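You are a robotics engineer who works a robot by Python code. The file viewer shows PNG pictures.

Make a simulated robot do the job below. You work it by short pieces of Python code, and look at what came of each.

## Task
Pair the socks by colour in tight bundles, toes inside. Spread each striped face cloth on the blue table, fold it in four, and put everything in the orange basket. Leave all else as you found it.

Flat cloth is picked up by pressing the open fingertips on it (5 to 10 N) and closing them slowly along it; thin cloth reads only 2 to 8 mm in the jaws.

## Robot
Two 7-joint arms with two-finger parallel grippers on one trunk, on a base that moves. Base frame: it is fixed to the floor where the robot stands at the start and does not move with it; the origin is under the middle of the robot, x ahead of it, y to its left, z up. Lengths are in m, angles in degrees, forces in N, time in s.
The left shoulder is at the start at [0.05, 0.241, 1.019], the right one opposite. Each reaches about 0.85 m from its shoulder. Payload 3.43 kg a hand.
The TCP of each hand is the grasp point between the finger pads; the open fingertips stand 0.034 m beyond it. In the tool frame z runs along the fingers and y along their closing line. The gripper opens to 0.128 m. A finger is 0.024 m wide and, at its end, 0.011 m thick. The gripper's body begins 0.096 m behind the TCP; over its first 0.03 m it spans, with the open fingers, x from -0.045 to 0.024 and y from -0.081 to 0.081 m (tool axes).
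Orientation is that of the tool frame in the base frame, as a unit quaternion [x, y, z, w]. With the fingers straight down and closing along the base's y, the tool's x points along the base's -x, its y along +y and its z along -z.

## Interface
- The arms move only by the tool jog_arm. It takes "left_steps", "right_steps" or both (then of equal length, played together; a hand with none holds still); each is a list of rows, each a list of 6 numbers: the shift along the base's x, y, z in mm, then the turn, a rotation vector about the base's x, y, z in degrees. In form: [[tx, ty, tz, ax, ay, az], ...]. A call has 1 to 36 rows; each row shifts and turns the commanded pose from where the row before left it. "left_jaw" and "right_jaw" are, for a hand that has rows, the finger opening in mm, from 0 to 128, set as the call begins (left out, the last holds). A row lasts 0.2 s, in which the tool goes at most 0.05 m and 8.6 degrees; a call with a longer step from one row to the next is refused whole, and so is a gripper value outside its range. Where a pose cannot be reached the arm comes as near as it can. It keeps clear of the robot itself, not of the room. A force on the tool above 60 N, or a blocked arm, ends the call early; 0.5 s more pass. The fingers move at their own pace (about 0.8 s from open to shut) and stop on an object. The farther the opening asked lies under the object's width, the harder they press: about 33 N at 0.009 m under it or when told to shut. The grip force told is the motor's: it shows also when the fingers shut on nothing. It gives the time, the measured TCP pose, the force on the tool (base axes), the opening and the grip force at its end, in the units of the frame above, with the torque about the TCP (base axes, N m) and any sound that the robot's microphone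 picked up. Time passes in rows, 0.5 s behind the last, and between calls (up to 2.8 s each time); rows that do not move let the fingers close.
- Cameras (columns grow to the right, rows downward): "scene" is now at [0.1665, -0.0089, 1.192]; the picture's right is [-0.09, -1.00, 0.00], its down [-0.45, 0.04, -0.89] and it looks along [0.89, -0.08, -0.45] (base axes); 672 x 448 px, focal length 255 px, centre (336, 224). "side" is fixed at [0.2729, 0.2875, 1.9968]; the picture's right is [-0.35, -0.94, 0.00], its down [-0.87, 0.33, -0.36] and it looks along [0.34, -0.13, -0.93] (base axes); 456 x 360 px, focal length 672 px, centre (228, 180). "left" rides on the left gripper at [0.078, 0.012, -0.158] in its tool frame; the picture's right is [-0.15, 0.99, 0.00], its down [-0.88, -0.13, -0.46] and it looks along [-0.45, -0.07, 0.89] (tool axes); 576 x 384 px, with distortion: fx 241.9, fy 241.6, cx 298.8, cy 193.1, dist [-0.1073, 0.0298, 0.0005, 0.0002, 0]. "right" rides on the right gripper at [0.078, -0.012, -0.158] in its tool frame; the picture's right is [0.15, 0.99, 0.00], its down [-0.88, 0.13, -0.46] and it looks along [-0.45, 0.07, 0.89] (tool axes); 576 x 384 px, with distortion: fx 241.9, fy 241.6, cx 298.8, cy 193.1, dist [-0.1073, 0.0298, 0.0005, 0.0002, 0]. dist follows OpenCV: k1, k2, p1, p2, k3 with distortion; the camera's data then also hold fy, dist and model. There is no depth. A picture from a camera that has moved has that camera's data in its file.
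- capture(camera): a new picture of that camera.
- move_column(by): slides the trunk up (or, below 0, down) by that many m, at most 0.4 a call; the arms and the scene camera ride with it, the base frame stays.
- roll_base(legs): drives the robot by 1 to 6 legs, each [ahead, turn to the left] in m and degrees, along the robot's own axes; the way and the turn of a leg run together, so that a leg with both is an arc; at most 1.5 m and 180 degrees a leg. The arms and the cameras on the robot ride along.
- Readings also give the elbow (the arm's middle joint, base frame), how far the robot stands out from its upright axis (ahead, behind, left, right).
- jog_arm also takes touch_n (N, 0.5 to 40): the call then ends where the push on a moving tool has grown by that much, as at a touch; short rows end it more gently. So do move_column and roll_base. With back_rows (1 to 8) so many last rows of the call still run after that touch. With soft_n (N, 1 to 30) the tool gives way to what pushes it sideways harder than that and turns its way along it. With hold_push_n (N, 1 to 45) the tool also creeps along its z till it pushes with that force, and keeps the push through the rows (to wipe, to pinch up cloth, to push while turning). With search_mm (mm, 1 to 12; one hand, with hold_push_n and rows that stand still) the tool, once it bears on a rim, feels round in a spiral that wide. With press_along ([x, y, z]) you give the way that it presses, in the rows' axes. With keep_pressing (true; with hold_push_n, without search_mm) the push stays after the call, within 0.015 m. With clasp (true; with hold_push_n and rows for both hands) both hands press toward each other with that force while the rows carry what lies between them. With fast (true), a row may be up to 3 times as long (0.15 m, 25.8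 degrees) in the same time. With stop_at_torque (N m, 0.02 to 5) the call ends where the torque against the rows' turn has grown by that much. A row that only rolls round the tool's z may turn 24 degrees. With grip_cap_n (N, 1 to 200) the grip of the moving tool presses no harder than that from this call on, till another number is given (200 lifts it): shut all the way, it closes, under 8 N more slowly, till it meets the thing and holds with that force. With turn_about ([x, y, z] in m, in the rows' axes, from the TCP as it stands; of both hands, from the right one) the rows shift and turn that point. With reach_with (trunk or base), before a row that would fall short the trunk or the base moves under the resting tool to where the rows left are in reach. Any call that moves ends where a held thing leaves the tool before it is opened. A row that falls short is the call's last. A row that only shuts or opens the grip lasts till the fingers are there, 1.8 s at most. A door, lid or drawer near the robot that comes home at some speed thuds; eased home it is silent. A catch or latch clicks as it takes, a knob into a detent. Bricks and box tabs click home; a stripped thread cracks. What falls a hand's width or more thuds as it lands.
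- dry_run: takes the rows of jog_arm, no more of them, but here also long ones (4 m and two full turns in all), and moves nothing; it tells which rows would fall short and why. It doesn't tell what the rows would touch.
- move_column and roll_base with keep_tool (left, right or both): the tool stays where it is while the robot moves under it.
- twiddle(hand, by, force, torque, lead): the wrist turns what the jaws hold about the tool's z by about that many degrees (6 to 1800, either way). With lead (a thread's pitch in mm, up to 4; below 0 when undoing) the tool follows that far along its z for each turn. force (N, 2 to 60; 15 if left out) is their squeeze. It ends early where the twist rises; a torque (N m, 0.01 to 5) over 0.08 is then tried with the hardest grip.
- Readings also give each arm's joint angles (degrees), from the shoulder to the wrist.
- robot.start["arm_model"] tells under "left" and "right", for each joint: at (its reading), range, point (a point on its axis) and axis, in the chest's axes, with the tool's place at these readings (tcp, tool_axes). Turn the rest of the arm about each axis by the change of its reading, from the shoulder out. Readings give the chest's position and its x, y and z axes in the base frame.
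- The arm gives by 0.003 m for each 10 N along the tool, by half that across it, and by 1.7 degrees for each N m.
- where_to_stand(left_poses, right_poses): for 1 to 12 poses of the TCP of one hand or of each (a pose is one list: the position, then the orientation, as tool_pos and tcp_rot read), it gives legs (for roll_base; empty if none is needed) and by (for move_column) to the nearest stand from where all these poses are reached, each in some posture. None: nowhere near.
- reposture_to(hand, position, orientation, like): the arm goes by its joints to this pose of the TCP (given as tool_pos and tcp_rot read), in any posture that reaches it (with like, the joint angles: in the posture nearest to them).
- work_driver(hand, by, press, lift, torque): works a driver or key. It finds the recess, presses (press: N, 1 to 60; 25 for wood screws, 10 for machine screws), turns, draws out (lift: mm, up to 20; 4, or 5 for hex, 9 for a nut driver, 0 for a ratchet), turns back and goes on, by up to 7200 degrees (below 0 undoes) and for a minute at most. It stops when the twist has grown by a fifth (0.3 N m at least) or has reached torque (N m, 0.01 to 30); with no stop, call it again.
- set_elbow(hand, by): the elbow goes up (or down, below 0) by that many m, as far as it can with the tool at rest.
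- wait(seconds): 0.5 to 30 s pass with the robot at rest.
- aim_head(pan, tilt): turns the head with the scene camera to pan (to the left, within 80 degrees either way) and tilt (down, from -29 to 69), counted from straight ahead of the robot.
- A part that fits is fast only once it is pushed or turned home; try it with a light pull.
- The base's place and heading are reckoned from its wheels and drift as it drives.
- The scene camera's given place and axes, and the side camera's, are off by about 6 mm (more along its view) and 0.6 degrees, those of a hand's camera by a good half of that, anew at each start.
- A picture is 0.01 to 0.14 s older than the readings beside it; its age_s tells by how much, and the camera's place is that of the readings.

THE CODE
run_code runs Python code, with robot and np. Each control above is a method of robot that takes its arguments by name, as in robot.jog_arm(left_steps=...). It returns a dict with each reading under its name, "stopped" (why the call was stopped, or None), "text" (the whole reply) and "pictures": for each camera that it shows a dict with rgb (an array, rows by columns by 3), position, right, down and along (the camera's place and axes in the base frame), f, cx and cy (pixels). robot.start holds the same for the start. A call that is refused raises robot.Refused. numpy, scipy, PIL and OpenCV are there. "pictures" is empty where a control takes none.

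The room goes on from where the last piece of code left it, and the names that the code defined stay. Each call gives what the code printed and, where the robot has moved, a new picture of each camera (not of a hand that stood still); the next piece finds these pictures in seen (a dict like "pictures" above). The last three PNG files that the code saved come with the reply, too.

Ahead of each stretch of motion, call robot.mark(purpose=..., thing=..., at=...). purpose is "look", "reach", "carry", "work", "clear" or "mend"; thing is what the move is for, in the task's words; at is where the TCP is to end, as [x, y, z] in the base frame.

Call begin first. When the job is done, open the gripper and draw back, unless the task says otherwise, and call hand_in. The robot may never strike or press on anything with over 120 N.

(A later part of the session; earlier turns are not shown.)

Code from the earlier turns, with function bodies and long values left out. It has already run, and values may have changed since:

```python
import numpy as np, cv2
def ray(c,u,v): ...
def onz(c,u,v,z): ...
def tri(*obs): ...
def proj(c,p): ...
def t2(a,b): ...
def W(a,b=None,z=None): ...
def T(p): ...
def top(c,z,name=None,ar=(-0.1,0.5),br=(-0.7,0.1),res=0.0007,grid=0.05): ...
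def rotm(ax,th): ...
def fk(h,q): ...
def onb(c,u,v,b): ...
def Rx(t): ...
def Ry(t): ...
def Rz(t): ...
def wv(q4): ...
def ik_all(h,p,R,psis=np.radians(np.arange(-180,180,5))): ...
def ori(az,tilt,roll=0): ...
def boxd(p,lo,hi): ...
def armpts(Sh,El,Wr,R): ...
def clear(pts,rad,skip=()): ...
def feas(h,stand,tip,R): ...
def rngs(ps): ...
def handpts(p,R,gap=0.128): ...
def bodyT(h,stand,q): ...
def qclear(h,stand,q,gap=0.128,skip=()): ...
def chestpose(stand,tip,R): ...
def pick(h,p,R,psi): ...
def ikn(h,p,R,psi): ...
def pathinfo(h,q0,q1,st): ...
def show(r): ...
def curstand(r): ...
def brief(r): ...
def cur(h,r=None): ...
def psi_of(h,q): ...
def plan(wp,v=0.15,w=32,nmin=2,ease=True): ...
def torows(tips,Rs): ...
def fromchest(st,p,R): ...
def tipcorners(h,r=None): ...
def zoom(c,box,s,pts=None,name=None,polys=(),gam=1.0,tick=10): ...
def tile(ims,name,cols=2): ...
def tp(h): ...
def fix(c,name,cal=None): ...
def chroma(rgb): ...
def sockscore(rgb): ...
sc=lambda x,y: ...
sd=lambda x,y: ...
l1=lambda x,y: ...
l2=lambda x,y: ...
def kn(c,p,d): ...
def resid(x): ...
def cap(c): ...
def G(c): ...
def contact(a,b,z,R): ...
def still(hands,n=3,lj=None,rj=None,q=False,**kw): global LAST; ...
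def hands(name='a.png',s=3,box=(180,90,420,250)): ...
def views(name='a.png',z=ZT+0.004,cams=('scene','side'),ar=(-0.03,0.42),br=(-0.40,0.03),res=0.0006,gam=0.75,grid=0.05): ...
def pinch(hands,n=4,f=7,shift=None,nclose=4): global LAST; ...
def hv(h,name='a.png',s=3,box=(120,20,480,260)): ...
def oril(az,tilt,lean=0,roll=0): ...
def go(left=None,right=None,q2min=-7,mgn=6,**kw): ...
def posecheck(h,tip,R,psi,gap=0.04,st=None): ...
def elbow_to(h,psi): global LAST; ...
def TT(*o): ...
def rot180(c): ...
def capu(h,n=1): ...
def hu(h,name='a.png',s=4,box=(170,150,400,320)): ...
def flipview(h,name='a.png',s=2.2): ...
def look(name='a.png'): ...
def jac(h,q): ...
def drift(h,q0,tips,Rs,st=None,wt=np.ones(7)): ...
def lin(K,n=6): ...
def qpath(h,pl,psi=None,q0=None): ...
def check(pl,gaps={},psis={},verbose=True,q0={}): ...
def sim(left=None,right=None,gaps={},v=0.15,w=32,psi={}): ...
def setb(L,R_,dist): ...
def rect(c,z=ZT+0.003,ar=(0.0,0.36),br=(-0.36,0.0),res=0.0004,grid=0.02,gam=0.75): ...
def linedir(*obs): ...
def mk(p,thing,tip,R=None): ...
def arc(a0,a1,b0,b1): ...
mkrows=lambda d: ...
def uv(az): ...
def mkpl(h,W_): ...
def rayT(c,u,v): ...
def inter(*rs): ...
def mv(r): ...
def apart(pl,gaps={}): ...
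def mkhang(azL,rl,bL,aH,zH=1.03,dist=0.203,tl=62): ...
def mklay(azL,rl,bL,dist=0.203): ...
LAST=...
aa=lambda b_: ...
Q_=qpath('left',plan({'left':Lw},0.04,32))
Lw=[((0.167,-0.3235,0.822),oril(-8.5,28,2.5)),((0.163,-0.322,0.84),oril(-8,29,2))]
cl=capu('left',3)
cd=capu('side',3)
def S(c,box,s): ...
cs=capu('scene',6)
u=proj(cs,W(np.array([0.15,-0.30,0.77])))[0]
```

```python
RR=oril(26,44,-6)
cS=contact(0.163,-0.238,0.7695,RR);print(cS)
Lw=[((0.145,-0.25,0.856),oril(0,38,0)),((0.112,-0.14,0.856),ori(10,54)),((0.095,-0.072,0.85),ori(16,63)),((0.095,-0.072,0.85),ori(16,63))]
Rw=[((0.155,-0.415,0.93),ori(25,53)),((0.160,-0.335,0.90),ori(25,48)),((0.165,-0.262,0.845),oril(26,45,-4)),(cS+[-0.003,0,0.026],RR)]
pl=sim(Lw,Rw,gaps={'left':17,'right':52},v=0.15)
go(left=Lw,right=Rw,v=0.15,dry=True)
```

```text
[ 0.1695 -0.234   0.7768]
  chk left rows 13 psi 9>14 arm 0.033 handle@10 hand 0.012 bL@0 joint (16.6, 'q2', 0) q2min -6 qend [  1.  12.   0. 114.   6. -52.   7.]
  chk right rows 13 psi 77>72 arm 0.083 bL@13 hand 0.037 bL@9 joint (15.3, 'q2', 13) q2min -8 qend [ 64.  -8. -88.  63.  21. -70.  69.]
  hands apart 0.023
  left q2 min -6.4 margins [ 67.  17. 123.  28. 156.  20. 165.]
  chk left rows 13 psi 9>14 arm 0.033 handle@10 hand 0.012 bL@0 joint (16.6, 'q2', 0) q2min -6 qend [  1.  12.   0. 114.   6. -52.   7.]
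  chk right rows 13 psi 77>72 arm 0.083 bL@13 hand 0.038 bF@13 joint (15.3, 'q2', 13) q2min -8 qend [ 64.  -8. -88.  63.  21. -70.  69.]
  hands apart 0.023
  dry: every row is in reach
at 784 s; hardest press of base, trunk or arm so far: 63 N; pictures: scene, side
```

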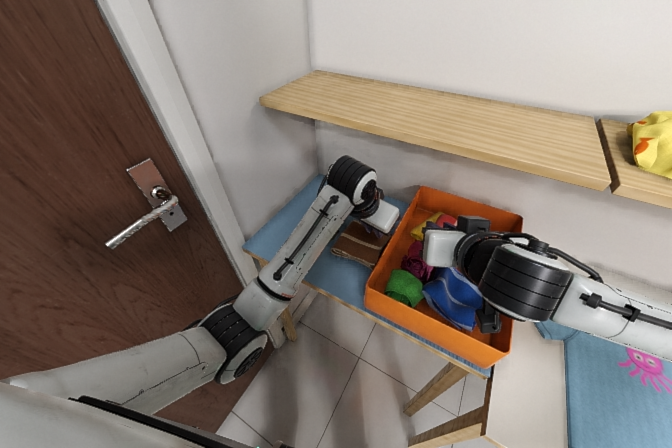

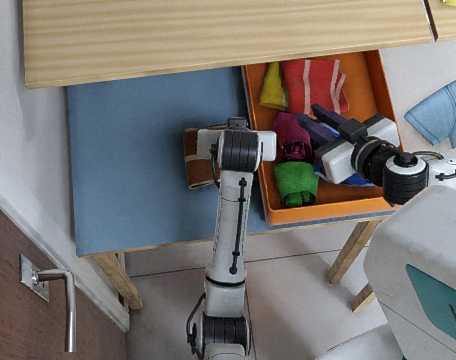

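```python
mk('reach','brown face cloth',cS,RR)
go(left=Lw,right=Rw,rj=52,v=0.15)
cl=capu('left',3);cs=capu('scene',3);cr=capu('right',3);cd=capu('side',3)
tile([zoom(cr,(170,130,446,340),3.2,gam=0.7,tick=50),zoom(cl,(300,130,576,340),3.2,gam=0.7,tick=50)],'x.png')
cd=capu('side',8);zoom(cd,(170,40,420,235),6,gam=0.8,tick=20,name='y.png')
```

```text
chk left rows 13 psi 9>14 arm 0.033 handle@10 hand 0.012 bL@0 joint (16.6, 'q2', 0) q2min -6 qend [  1.  12.   0. 114.   6. -52.   7.]
  chk right rows 13 psi 77>72 arm 0.083 bL@13 hand 0.037 bL@9 joint (15.3, 'q2', 13) q2min -8 qend [ 64.  -8. -88.  63.  21. -70.  69.]
  hands apart 0.023
t 787.3 stopped None stand [-0.403 -0.505 15.12   1.169]
  left tip [ 0.0951 -0.0718  0.8506] az/tilt [15.9 62.9] F [-0.6  2.1  3.6] gap 0.0173 grip 0.0 q [0.7, 12.6, -0.1, 114.5, 6.5, -52.1, 7.3] elb [-0.412 -0.188  0.867]
  right tip [ 0.1663 -0.2335  0.8026] az/tilt [20.  44.4] F [-0.1 -1.4 -0.7] gap 0.0524 grip 0.1 q [63.8, -7.8, -87.3, 63.5, 20.6, -69.8, 69.0] elb [-0.043 -0.594  1.035]
   left joints allow a turn about the tool's z of [300.0, -30.0]
   right joints allow a turn about the tool's z of [120.0, -200.0]
   hardest press of base, trunk or arm so far 63 N
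   stops so far 2
  psi [15, 71]
at 787 s; hardest press of base, trunk or arm so far: 63 N; pictures: scene, right, left, side, x.png, y.png
```

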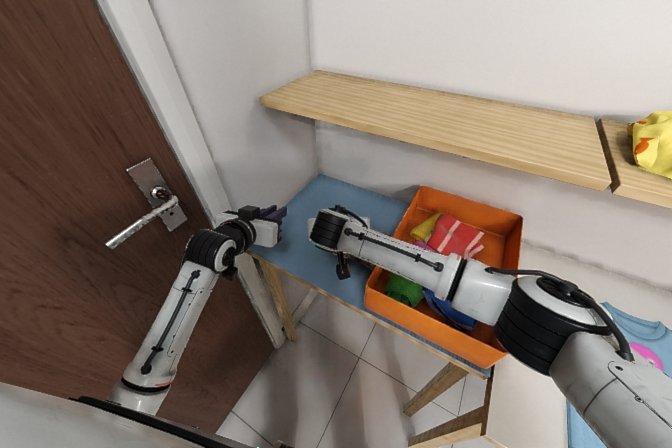

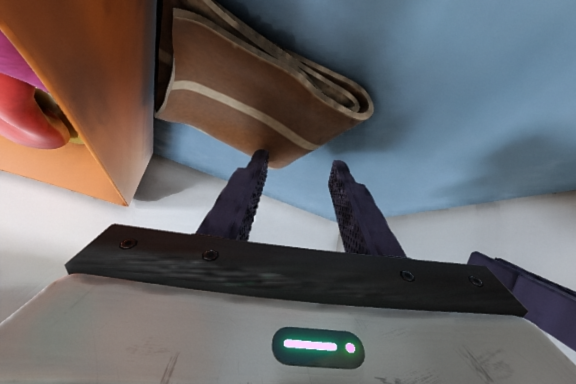

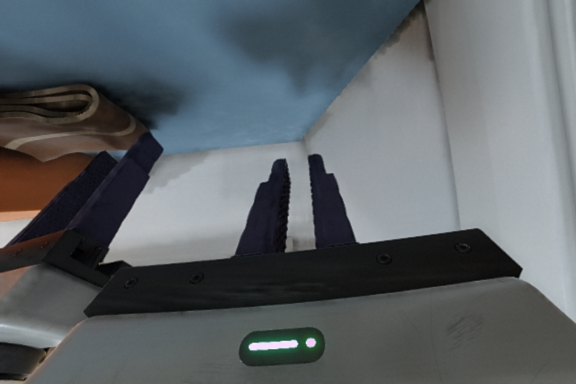

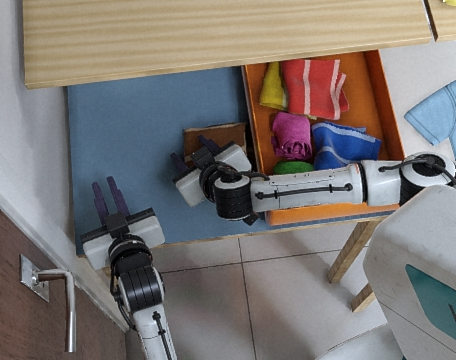

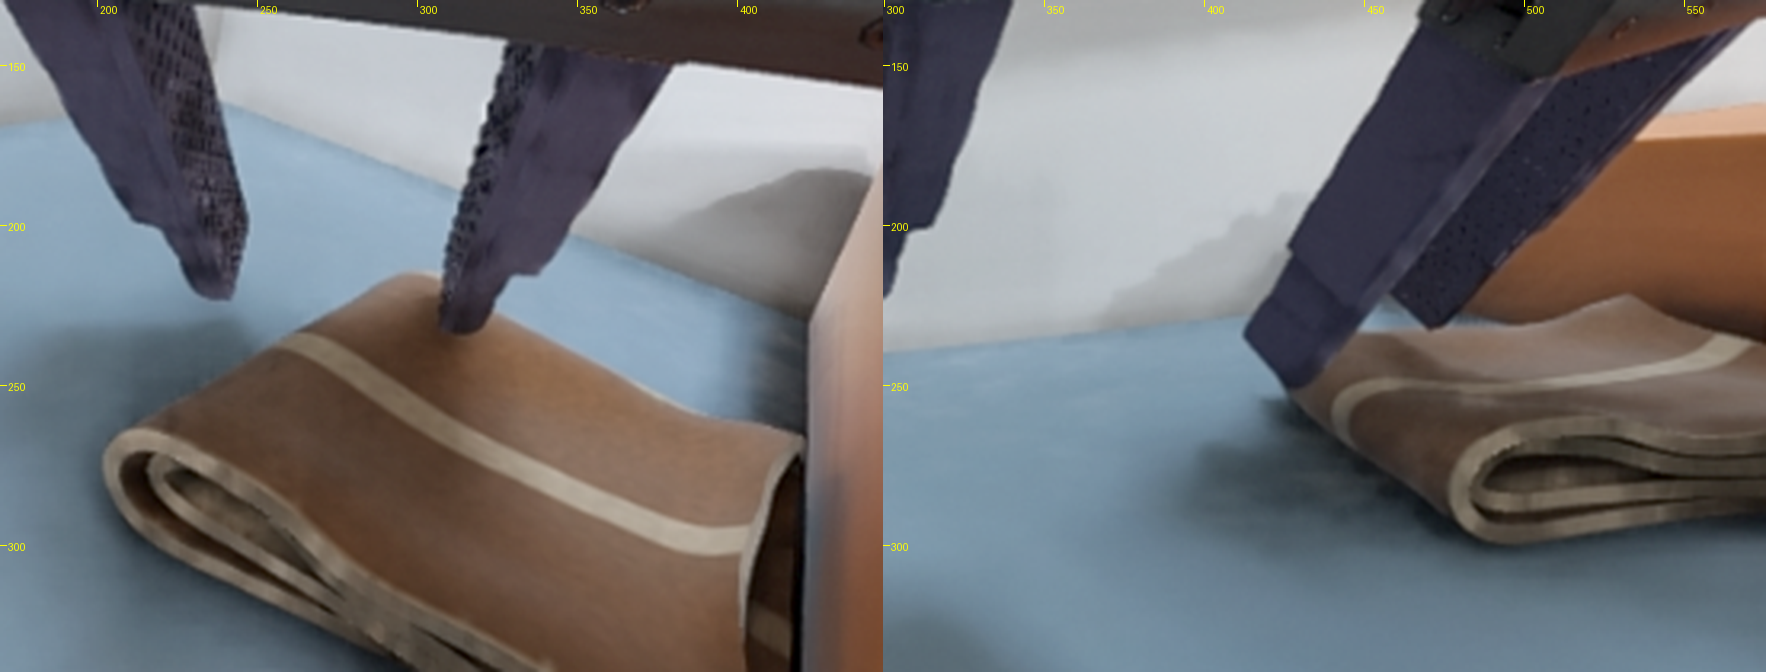

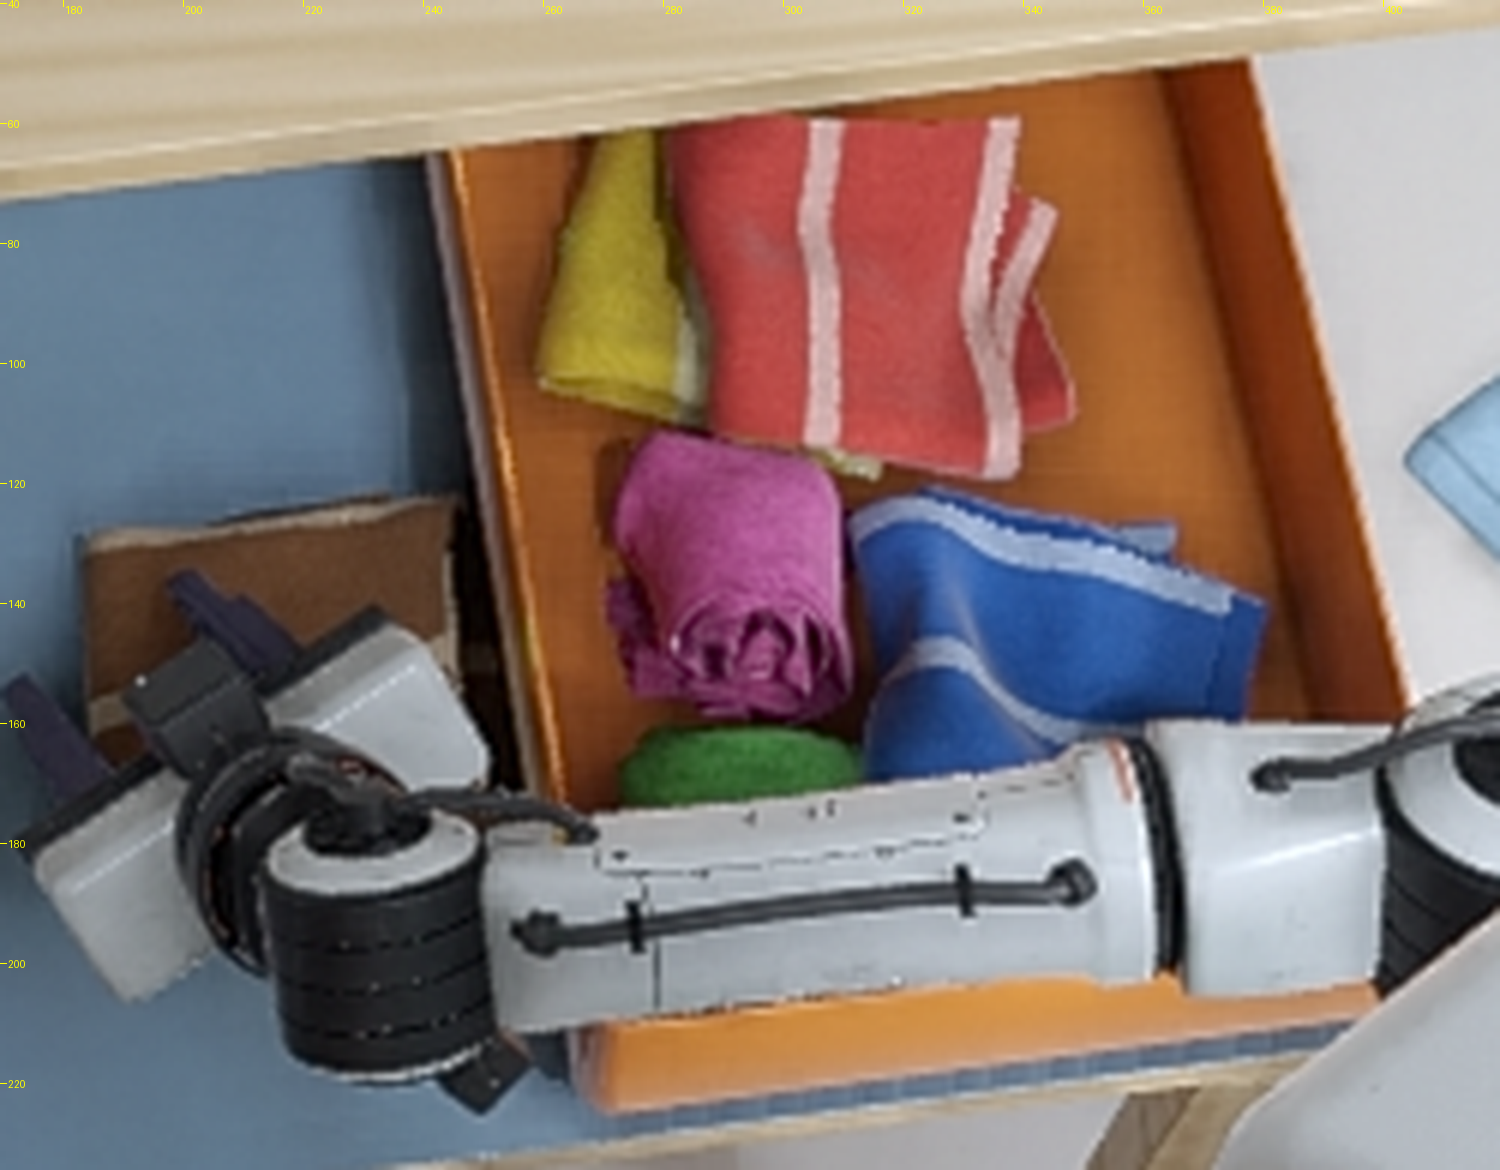

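```python
for nm,p,q in [('spine stripe',(441,256),(257.5,238)),('spine near apex',(476.5,282),(202,277)),('far top corner',(533,222),(418,267))]:
    print(nm,TT((cl,*p),(cr,*q)))
tile([zoom(cr,(330,230,470,384),5,gam=0.6,tick=20)],'x.png',1)
for s in (1,-1): print(cS+s*0.026*RR[:,1]-0.0105*RR[:,0]*(-1))
```

```text
spine stripe (array([ 0.1574, -0.224 ,  0.7799]), [0.0018, 0.0018])
spine near apex (array([ 0.0949, -0.2245,  0.7764]), [0.0033, 0.0033])
far top corner (array([ 0.2062, -0.35  ,  0.7933]), [0.0014, 0.0014])
[ 0.1517 -0.2148  0.7668]
[ 0.1743 -0.2612  0.7722]
at 787 s; hardest press of base, trunk or arm so far: 63 N; pictures: x.png
```

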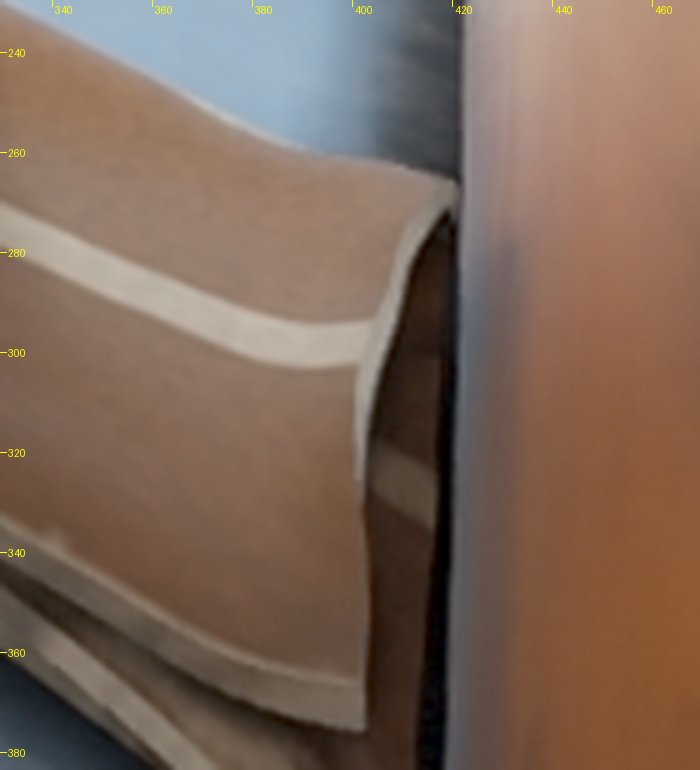

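```python
cs=capu('scene',8)
zoom(cs,(400,195,520,290),10,gam=0.8,tick=5,name='x.png')
zoom(cd,(250,45,400,170),9,gam=0.8,tick=5,name='y.png')
```

```text
at 787 s; hardest press of base, trunk or arm so far: 63 N; pictures: x.png, y.png
```

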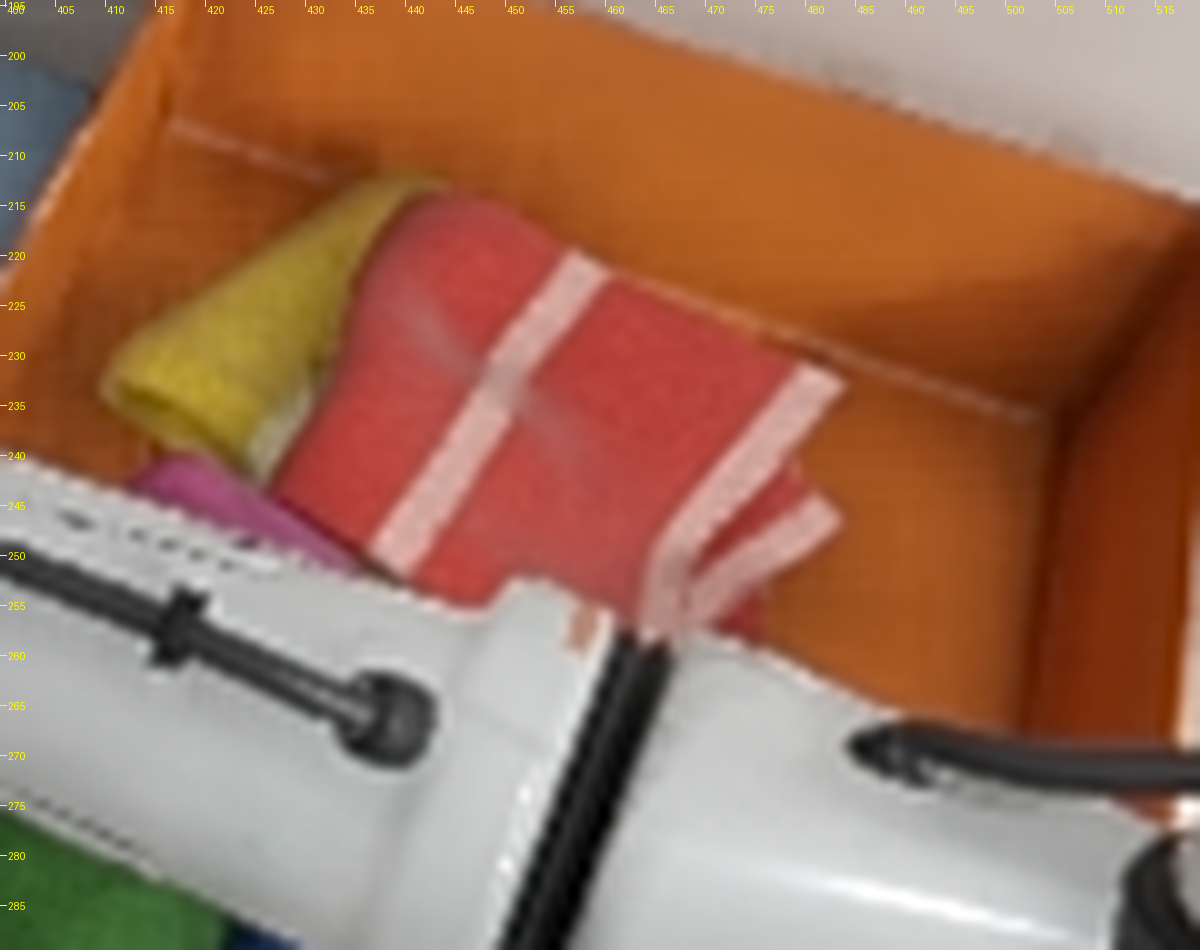

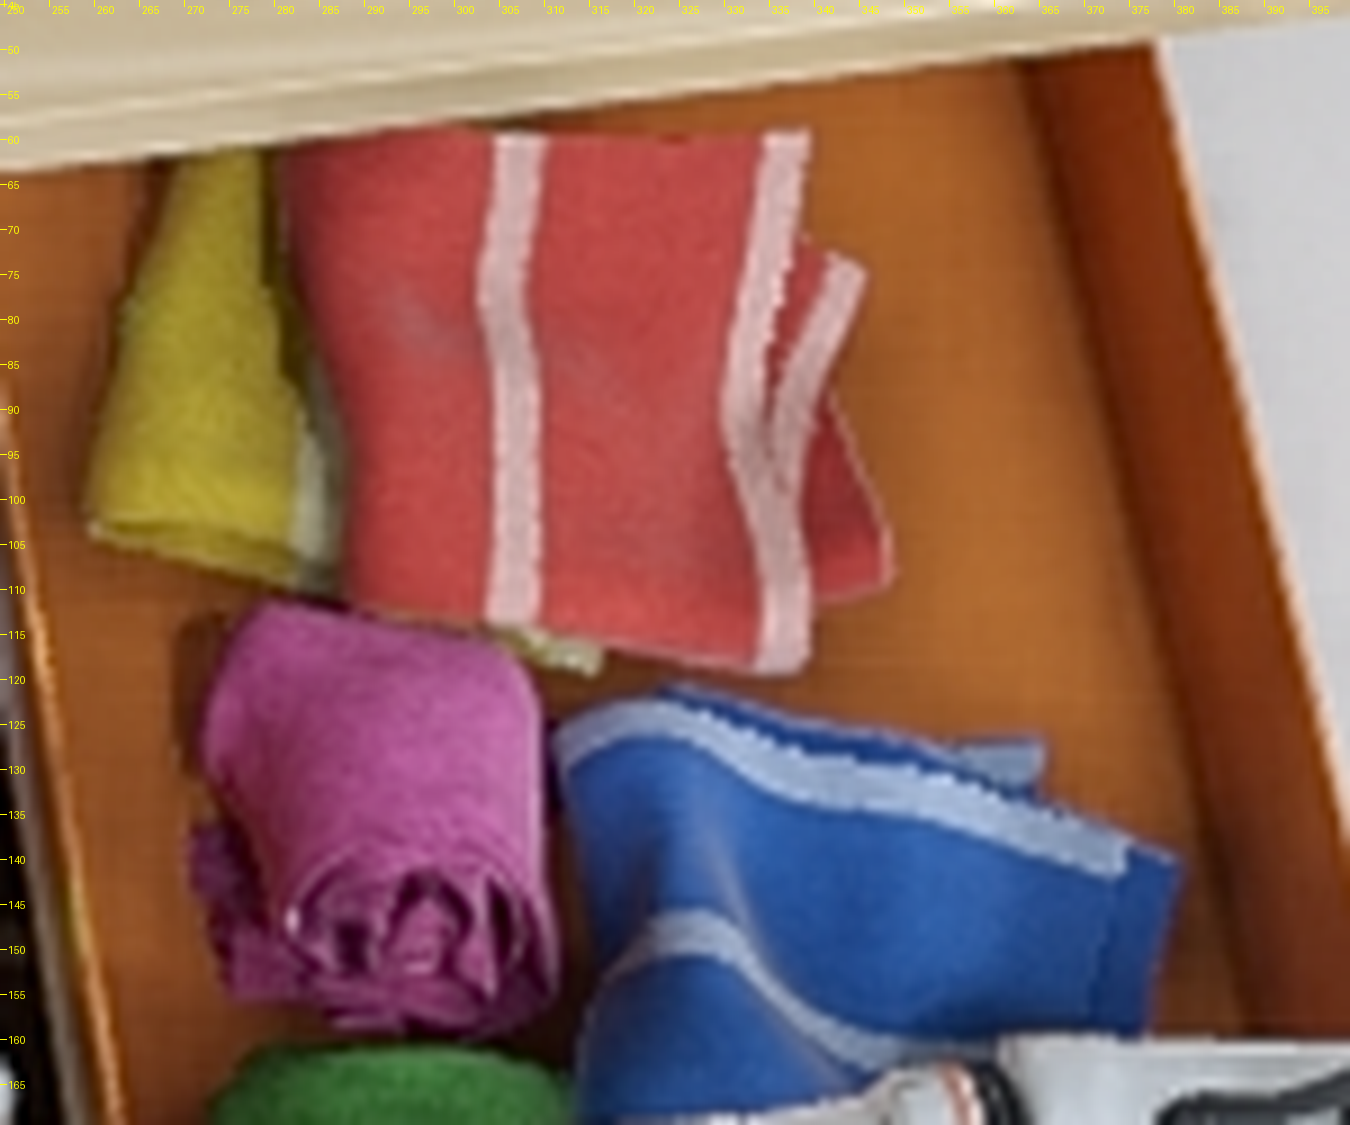

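```python
for nm,p,q in [('red far R top',(483.6,232.3),(339.2,58.6)),('red far R 2nd',(483.5,245.8),(345.3,74)),('red stripe far',(458,220),(307,59)),('red stripe near',(438,251),(306,113)),('yellow near L',(409.5,233.5),(259,102.5)),('red near L',(426.5,243.5),(287,110.5))]:
    print(nm,TT((cs,*p),(cd,*q)))
for z_ in (0.768,0.78,0.79): print(z_,[T(onz(cd,u_,v_,z_)).round(3)[:2] for u_,v_ in [(348.5,108),(338.5,118.5),(365,127),(380.5,139.5),(311,126.5),(323,121),(383,135),(366,62)]])
```

```text
red far R top (array([ 0.3243, -0.5609,  0.8117]), [0.0007, 0.0007])
red far R 2nd (array([ 0.2998, -0.5728,  0.789 ]), [0.0009, 0.0009])
red stripe far (array([ 0.3253, -0.4927,  0.8225]), [0.0001, 0.0001])
red stripe near (array([ 0.2185, -0.4749,  0.7948]), [0.0005, 0.0005])
yellow near L (array([ 0.2695, -0.3888,  0.7643]), [0.0002, 0.0002])
red near L (array([ 0.2325, -0.4407,  0.7892]), [0.0014, 0.0014])
0.768 [array([ 0.232, -0.569]), array([ 0.211, -0.544]), array([ 0.185, -0.594]), array([ 0.154, -0.62 ]), array([ 0.2  , -0.486]), array([ 0.209, -0.512]), array([ 0.163, -0.627]), array([ 0.334, -0.626])]
0.78 [array([ 0.226, -0.566]), array([ 0.205, -0.541]), array([ 0.18 , -0.591]), array([ 0.149, -0.616]), array([ 0.195, -0.483]), array([ 0.204, -0.509]), array([ 0.158, -0.623]), array([ 0.327, -0.623])]
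0.79 [array([ 0.221, -0.563]), array([ 0.201, -0.539]), array([ 0.176, -0.588]), array([ 0.145, -0.613]), array([ 0.19 , -0.481]), array([ 0.199, -0.507]), array([ 0.154, -0.62 ]), array([ 0.322, -0.62 ])]
at 787 s; hardest press of base, trunk or arm so far: 63 N; pictures: none, as the robot has not moved
```

```python
cS=contact(0.160,-0.238,0.7695,RR)
mk('reach','brown face cloth',cS,RR)
go(right=[(cS+[0,0,0.008],RR),(cS,RR)],v=0.06,quiet=True)
pinch(['right'],n=4,f=7,shift={'right':-0.006*RR[:,1]*[1,1,0]},nclose=8)
cl=capu('left',3);cr=capu('right',3)
tile([zoom(cr,(170,150,446,360),3.2,gam=0.7,tick=50),zoom(cl,(360,160,576,324),4.1,gam=0.7,tick=50)],'x.png')
```

```text
pressed [('right', array([ 0.1666, -0.234 ,  0.7754]), 6.0)]
t 791.7 stopped None stand [-0.404 -0.506 15.126  1.169]
  left tip [ 0.0943 -0.0722  0.8507] az/tilt [15.8 62.9] F [-0.1  2.5  2.9] gap 0.0173 grip 0.0 q [0.6, 12.6, -0.1, 114.5, 6.6, -52.0, 7.3] elb [-0.413 -0.188  0.867]
  right tip [ 0.1699 -0.2397  0.7768] az/tilt [19.7 45.1] F [1.1 1.3 7.5] gap 0.0102 grip 22.0 q [61.1, -7.7, -88.3, 61.0, 17.4, -66.8, 70.2] elb [-0.05  -0.597  1.022]
   right joints allow a turn about the tool's z of [120.0, -190.0]
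   hardest press of base, trunk or arm so far 63 N
   stops so far 2
at 792 s; hardest press of base, trunk or arm so far: 63 N; pictures: scene, right, side, x.png
```

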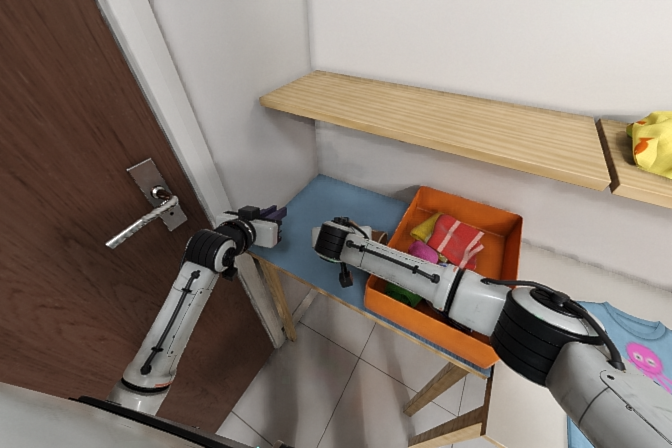

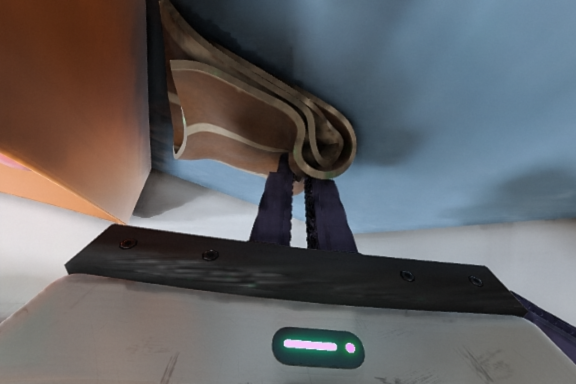

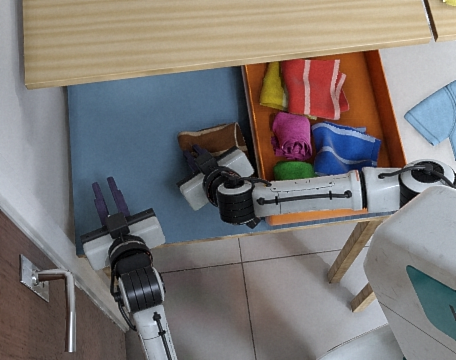

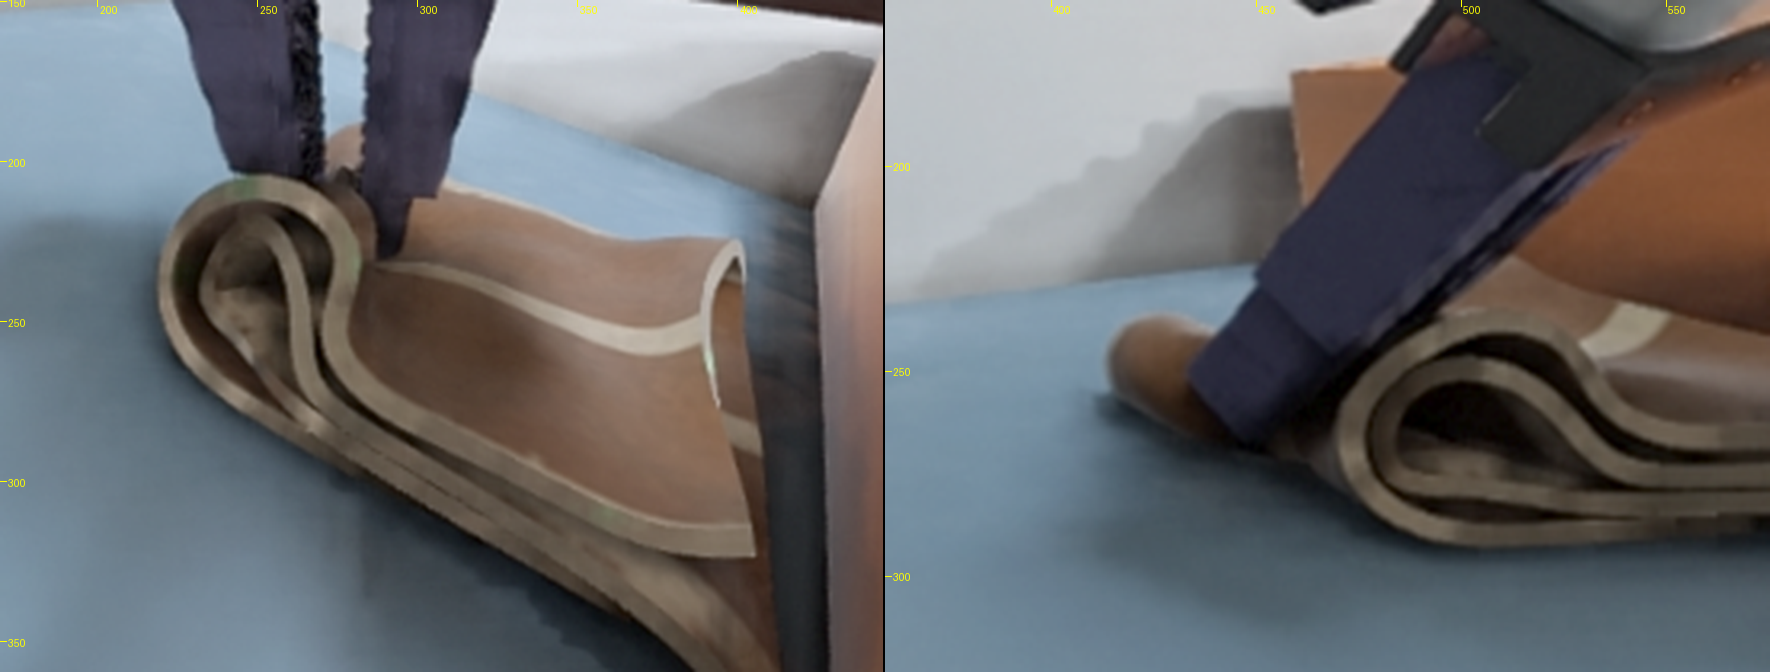

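```python
Rw=[((0.169,-0.25,0.84),oril(26,45,-6)),((0.166,-0.275,0.915),oril(24,48,-4)),((0.160,-0.305,0.995),oril(21,53,-2))]
pl=sim(None,Rw,gaps={'left':17,'right':10},v=0.10)
mk('carry','brown face cloth',(0.245,-0.495,0.825),oril(15,55,-20))
go(right=Rw,v=0.10)
cl=capu('left',3);cr=capu('right',3);cs=capu('scene',3)
u=proj(cs,W(np.array([0.16,-0.305,0.93])))[0]
tile([zoom(cr,(120,160,426,384),2.9,gam=0.7,tick=50),zoom(cl,(380,0,576,200),3.3,gam=0.7,tick=50)],'x.png')
zoom(cs,(u[0]-60,u[1]-50,u[0]+60,u[1]+50),8,gam=0.7,name='y.png')
```

```text
chk right rows 13 psi 70>71 arm 0.059 bL@0 hand 0.020 bF@0 joint (15.4, 'q2', 0) q2min -8 qend [ 75.   7. -76.  98.  24. -93.  73.]
  hands apart 0.032
  chk right rows 13 psi 70>71 arm 0.059 bL@0 hand 0.020 bF@0 joint (15.4, 'q2', 0) q2min -8 qend [ 75.   7. -76.  98.  24. -93.  73.]
  hands apart 0.032
t 794.7 stopped None stand [-0.403 -0.506 15.12   1.169]
  left tip [ 0.0948 -0.072   0.8502] az/tilt [15.9 62.9] F [-0.   2.8  3.6] gap 0.0173 grip 0.1 q [0.6, 12.6, -0.1, 114.5, 6.6, -52.0, 7.3] elb [-0.413 -0.188  0.867]
  right tip [ 0.159  -0.3049  0.9908] az/tilt [19.8 52.1] F [ 0.8  2.8 -2. ] gap 0.0095 grip 21.6 q [74.0, 7.3, -75.6, 98.3, 24.0, -93.0, 71.9] elb [ 0.002 -0.667  1.088]
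   right joints allow a turn about the tool's z of [140.0, -290.0]
   hardest press of base, trunk or arm so far 63 N
   stops so far 2
  psi [15, 70]
at 797 s; hardest press of base, trunk or arm so far: 63 N; pictures: scene, right, side, x.png, y.png
```

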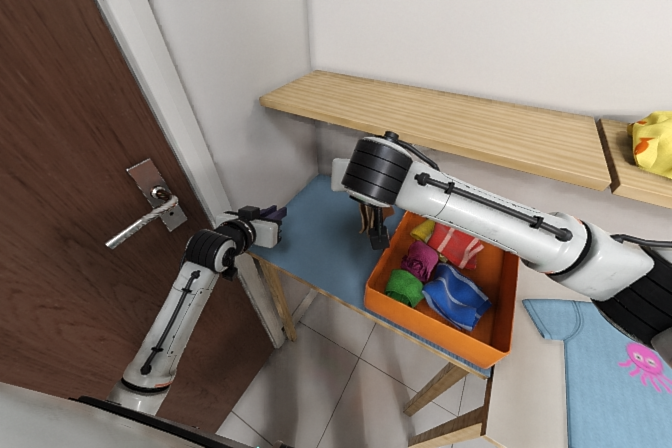

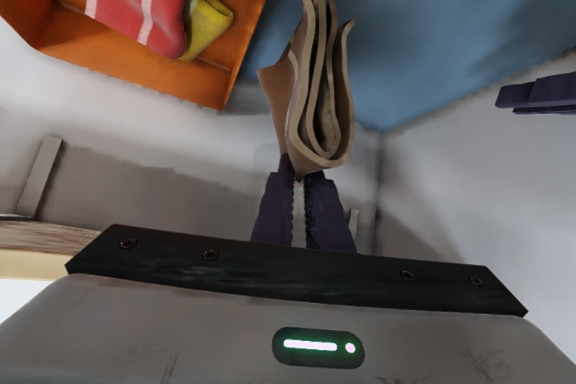

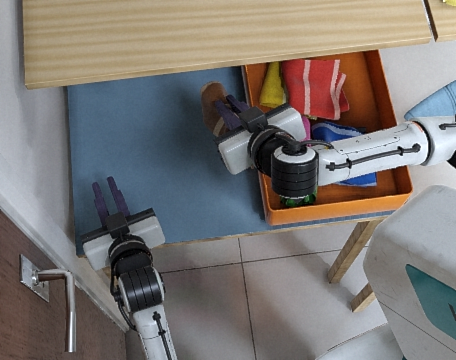

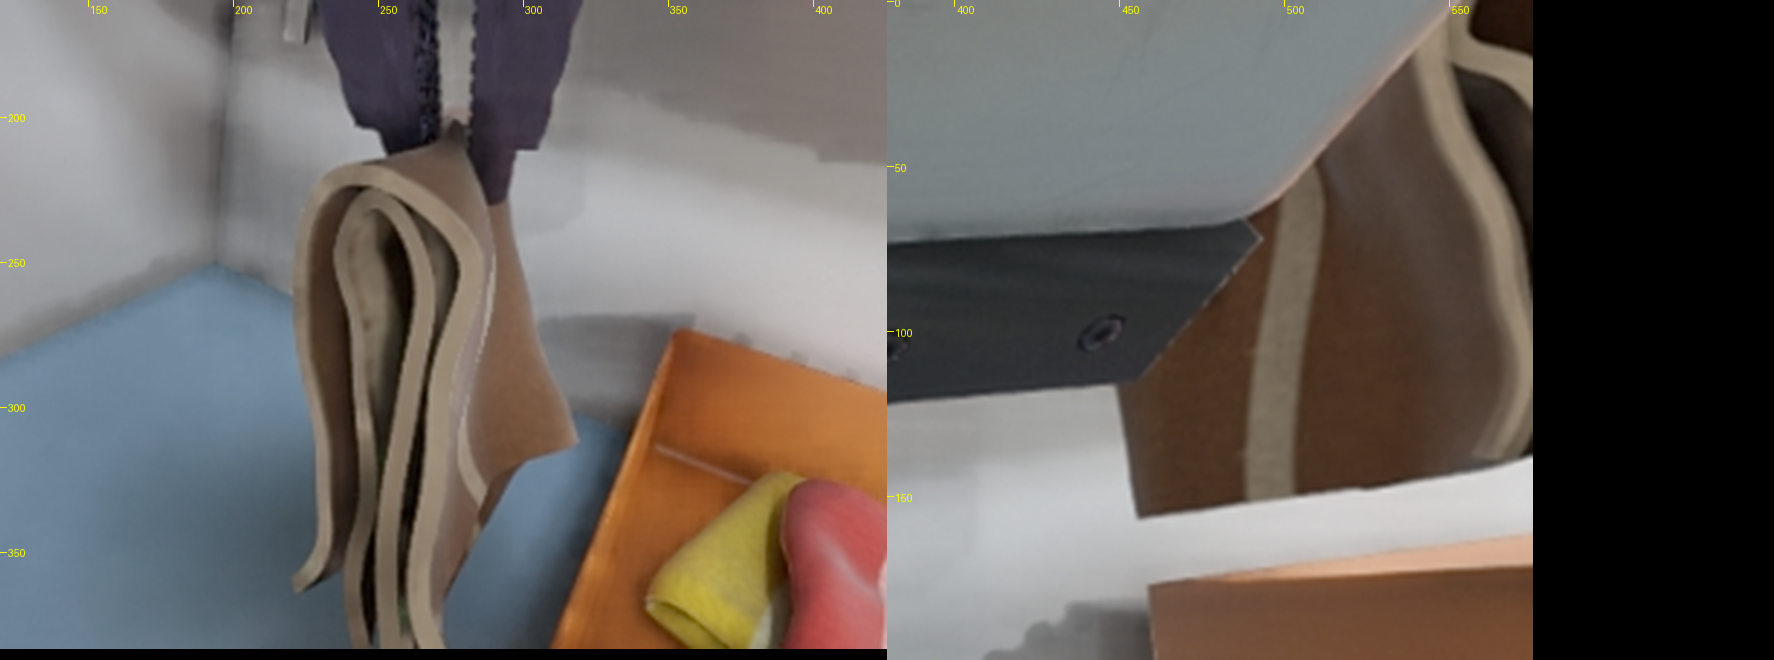

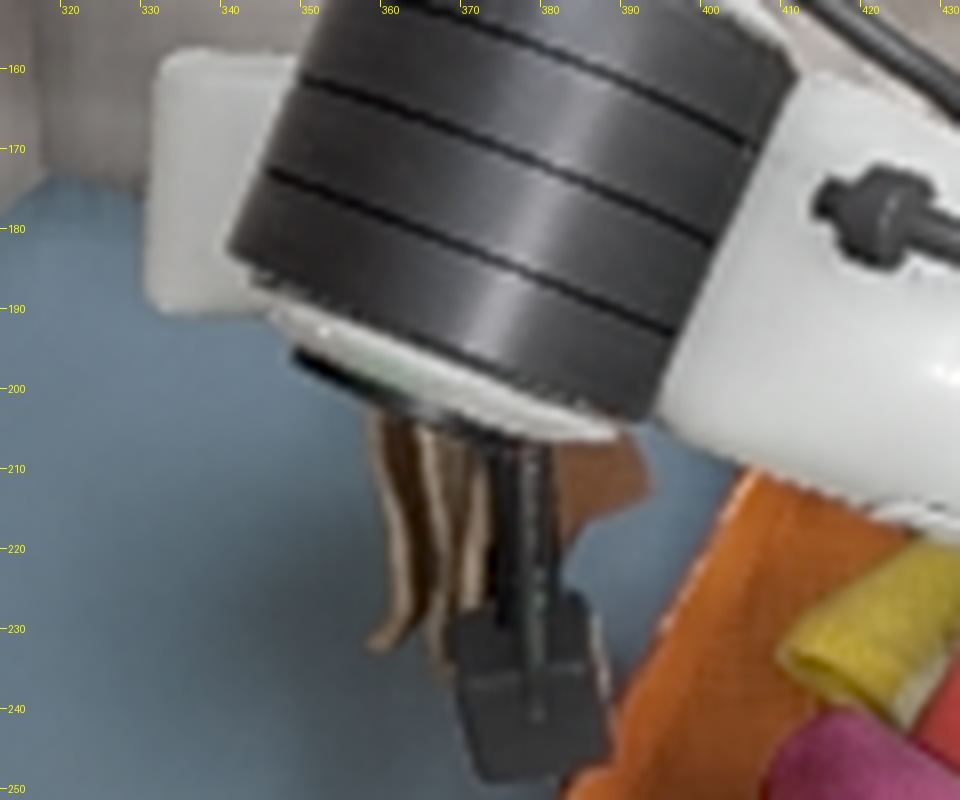

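```python
print(LAST['text'][:900])
print('near low',TT((cr,221,361),(cs,358.5,232)))
print('far top',TT((cr,318,311),(cs,393.5,212)))
def onb(c,u_,v_,b_):
    p0=T(c['position']);p1=T(onz(c,u_,v_,c['position'][2]-0.01)) ; d=p1-p0
    return p0+d*(b_-p0[1])/d[1]
for u_,v_ in [(456,156),(496,151),(528,147),(560,139),(575,138)]:
    print((u_,v_),[onb(cl,u_,v_,b_).round(3) for b_ in (-0.29,-0.31,-0.33)])
```

```text
time_s: 794.7
left_tool_pos: [0.7259, 0.35, 0.8657]
left_tcp_rot: [-0.02, 0.853, 0.014, 0.522]
left_contact_force: [0.6, 2.7, 3.6]
left_moment: [0.13, 0.68, -0.35]
left_finger_gap: 0.0173
left_finger_force: 0.1
left_joint angles: [0.6, 12.6, -0.1, 114.5, 6.6, -52.0, 7.3]
left_elbow: [0.235, 0.353, 0.867]
right_tool_pos: [0.7397, 0.107, 1.0117]
right_tcp_rot: [-0.073, 0.895, 0.016, 0.439]
right_contact_force: [1.4, 2.5, -2.0]
right_moment: [-0.19, -0.2, -0.37]
right_finger_gap: 0.0095
right_finger_force: 21.6
right_joint angles: [74.0, 7.3, -75.6, 98.3, 24.0, -93.0, 71.9]
right_elbow: [0.532, -0.207, 1.088]
right joints allow a turn about the tool's z of: [140.0, -290.0]
trunk travel left (down, up): [-0.34, 0.061]
robot x, y, heading: [0.1715, 0.0396, 1.9]
stands out: [0.6, 0.28, 0.36, 0.32]
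chest position: [0.1735, 0.0411, 1.1691]
chest axes: [[0.9993, 0.037, -0.0001], [-0.037, 0.9993, 
near low (array([ 0.1061, -0.2991,  0.8768]), [0.0009, 0.0009])
far top (array([ 0.1876, -0.35  ,  0.8969]), [0.0012, 0.0012])
(456, 156) [array([ 0.239, -0.29 ,  0.884]), array([ 0.278, -0.31 ,  0.885]), array([ 0.318, -0.33 ,  0.887])]
(496, 151) [array([ 0.162, -0.29 ,  0.88 ]), array([ 0.192, -0.31 ,  0.881]), array([ 0.223, -0.33 ,  0.883])]
(528, 147) [array([ 0.123, -0.29 ,  0.879]), array([ 0.149, -0.31 ,  0.879]), array([ 0.175, -0.33 ,  0.88 ])]
(560, 139) [array([ 0.096, -0.29 ,  0.88 ]), array([ 0.119, -0.31 ,  0.881]), array([ 0.142, -0.33 ,  0.882])]
(575, 138) [array([ 0.086, -0.29 ,  0.879]), array([ 0.108, -0.31 ,  0.88 ]), array([ 0.13 , -0.33 ,  0.881])]
at 797 s; hardest press of base, trunk or arm so far: 63 N; pictures: none, as the robot has not moved
```

```python
for az_,tl_ in [(14,52),(10,52),(5,55),(10,56)]:
    Rw=[((0.170,-0.44,0.996),oril(az_+4,54,-6)),((0.200,-0.55,0.968),oril(az_+2,tl_+1,-13)),((0.226,-0.592,0.918),oril(az_,tl_,-18)),
        ((0.228,-0.595,0.889),oril(az_,tl_-1,-20)),((0.231,-0.568,0.876),oril(az_+1,tl_-1,-20)),((0.237,-0.535,0.858),oril(az_+2,tl_-2,-20)),((0.242,-0.508,0.836),oril(15,tl_-2,-20)),((0.245,-0.492,0.815),oril(16,tl_-2,-20))]
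    print(az_,tl_);pl=sim(None,Rw,gaps={'left':17,'right':10},v=0.10)
```

```text
14 52
  chk right rows 26 psi 70>77 arm 0.068 shelf@16 hand 0.005 bF@26 joint (17.8, 'q6', 7) q2min 7 qend [ 60.  28. -86.  95.   9. -80.  67.]
  hands apart 0.134
10 52
  chk right rows 26 psi 70>78 arm 0.068 shelf@17 hand 0.005 bF@26 joint (13.7, 'q6', 8) q2min 7 qend [ 61.  28. -87.  95.   9. -80.  68.]
  hands apart 0.134
5 55
  chk right rows 26 psi 70>80 arm 0.060 bF@26 hand -0.004 bF@26 joint (8.9, 'q6', 8) q2min 7 qend [ 61.  29. -90.  96.   6. -79.  71.]
  hands apart 0.134
10 56
  chk right rows 26 psi 70>79 arm 0.056 bF@26 hand -0.007 bF@26 joint (13.8, 'q6', 8) q2min 7 qend [ 60.  29. -89.  97.   4. -78.  71.]
  hands apart 0.134
at 797 s; hardest press of base, trunk or arm so far: 63 N; pictures: none, as the robot has not moved
```

```python
def landing(az_=14):
    return [((0.170,-0.44,0.996),oril(az_+4,54,-6)),((0.200,-0.55,0.968),oril(az_+2,53,-13)),((0.224,-0.592,0.918),oril(az_,50,-18)),
        ((0.226,-0.595,0.887),oril(az_,47,-20)),((0.230,-0.568,0.874),oril(az_+1,46,-20)),((0.236,-0.535,0.857),oril(az_+2,45,-20)),((0.241,-0.508,0.836),oril(az_+2,44,-20)),((0.244,-0.492,0.815),oril(az_+2,43,-20))]
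Rw=landing()
pl=sim(None,Rw,gaps={'left':17,'right':10},v=0.10)
for k in (3,4,6): pl=sim(None,Rw[:k],gaps={'left':17,'right':10},v=0.10)
t_,R_=np.array(Rw[-1][0]),Rw[-1][1]
print('camera',t_+R_@np.array([0.078*(1),-0.012,-0.158-0.034]),t_+R_@np.array([-0.078,0.012,-0.158-0.034]))
for s in (1,-1): print('finger',[ (t_+R_@np.array([x_,s*(0.005+w_),-d_])).round(3) for x_,d_,w_ in [(0.012,0,0.011),(0.012,0.04,0.018),(0.012,0.08,0.03),(0.024,0.13,0.076)]])
```

```text
chk right rows 26 psi 70>76 arm 0.065 shelf@17 hand 0.022 shelf@16 joint (17.8, 'q6', 7) q2min 7 qend [ 62.  25. -84.  92.  18. -83.  63.]
  hands apart 0.134
  chk right rows 18 psi 70>81 arm 0.065 shelf@18 hand 0.023 shelf@17 joint (17.8, 'q6', 7) q2min 7 qend [ 66.  49. -79. 119.  21. -86.  63.]
  hands apart 0.134
  chk right rows 19 psi 70>81 arm 0.065 shelf@16 hand 0.021 shelf@16 joint (17.8, 'q6', 6) q2min 7 qend [ 65.  47. -81. 115.  20. -86.  62.]
  hands apart 0.134
  chk right rows 23 psi 70>78 arm 0.065 shelf@17 hand 0.022 shelf@16 joint (17.8, 'q6', 7) q2min 7 qend [ 64.  35. -83. 104.  19. -86.  62.]
  hands apart 0.134
camera [ 0.0582 -0.526   0.9011] [ 0.1516 -0.4379  0.9928]
finger [array([ 0.232, -0.483,  0.802]), array([ 0.201, -0.474,  0.827]), array([ 0.169, -0.461,  0.85 ]), array([ 0.114, -0.422,  0.861])]
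finger [array([ 0.24 , -0.512,  0.813]), array([ 0.213, -0.516,  0.843]), array([ 0.187, -0.525,  0.874]), array([ 0.155, -0.569,  0.917])]
at 797 s; hardest press of base, trunk or arm so far: 63 N; pictures: none, as the robot has not moved
```

```python
print([T(onz(cd,u_,v_,z_)).round(3) for u_,v_,z_ in [(277,111,0.815),(306,117,0.815),(310,135,0.80),(292,135,0.835),(292,158,0.79)]])
Rw=[((0.170,-0.44,0.996),oril(18,54,-6)),((0.205,-0.55,0.966),oril(16,53,-13)),((0.232,-0.590,0.915),oril(14,51,-18))]
pl=sim(None,Rw,gaps={'left':17,'right':10},v=0.12)
mk('carry','brown face cloth',(0.252,-0.495,0.82),oril(16,44,-15))
go(right=Rw,v=0.12)
cr=capu('right',3);cs=capu('scene',4);cd=capu('side',4)
zoom(cr,(100,160,476,384),3.4,gam=0.7,tick=50,name='x.png')
tile([zoom(cs,(400,200,530,320),7,gam=0.8),zoom(cd,(250,45,410,195),5.6,gam=0.8)],'y.png')
```

```text
[array([ 0.221, -0.416,  0.815]), array([ 0.2  , -0.47 ,  0.815]), array([ 0.168, -0.474,  0.8  ]), array([ 0.157, -0.433,  0.835]), array([ 0.128, -0.433,  0.79 ])]
  chk right rows 15 psi 70>81 arm 0.062 shelf@15 hand 0.020 shelf@14 joint (17.8, 'q6', 5) q2min 7 qend [ 66.  49. -80. 118.  19. -84.  63.]
  hands apart 0.134
  chk right rows 15 psi 70>81 arm 0.062 shelf@15 hand 0.020 shelf@14 joint (17.8, 'q6', 5) q2min 7 qend [ 66.  49. -80. 118.  19. -84.  63.]
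  hands apart 0.134
t 800.1 stopped None stand [-0.403 -0.505 15.12   1.17 ]
  left tip [ 0.0948 -0.0719  0.85  ] az/tilt [15.9 62.9] F [0.4 2.4 3.8] gap 0.0173 grip 0.1 q [0.6, 12.6, -0.1, 114.4, 6.5, -51.8, 7.3] elb [-0.413 -0.188  0.868]
  right tip [ 0.2326 -0.5902  0.9137] az/tilt [-0.1 53.4] F [-0.8  1.2 -1.9] gap 0.0092 grip 22.4 q [66.1, 48.8, -80.7, 117.8, 18.9, -84.0, 63.9] elb [-0.04  -0.886  1.084]
   right joints allow a turn about the tool's z of [180.0, -280.0]
   hardest press of base, trunk or arm so far 63 N
   stops so far 2
  psi [15, 81]
at 801 s; hardest press of base, trunk or arm so far: 63 N; pictures: scene, right, side, x.png, y.png
```

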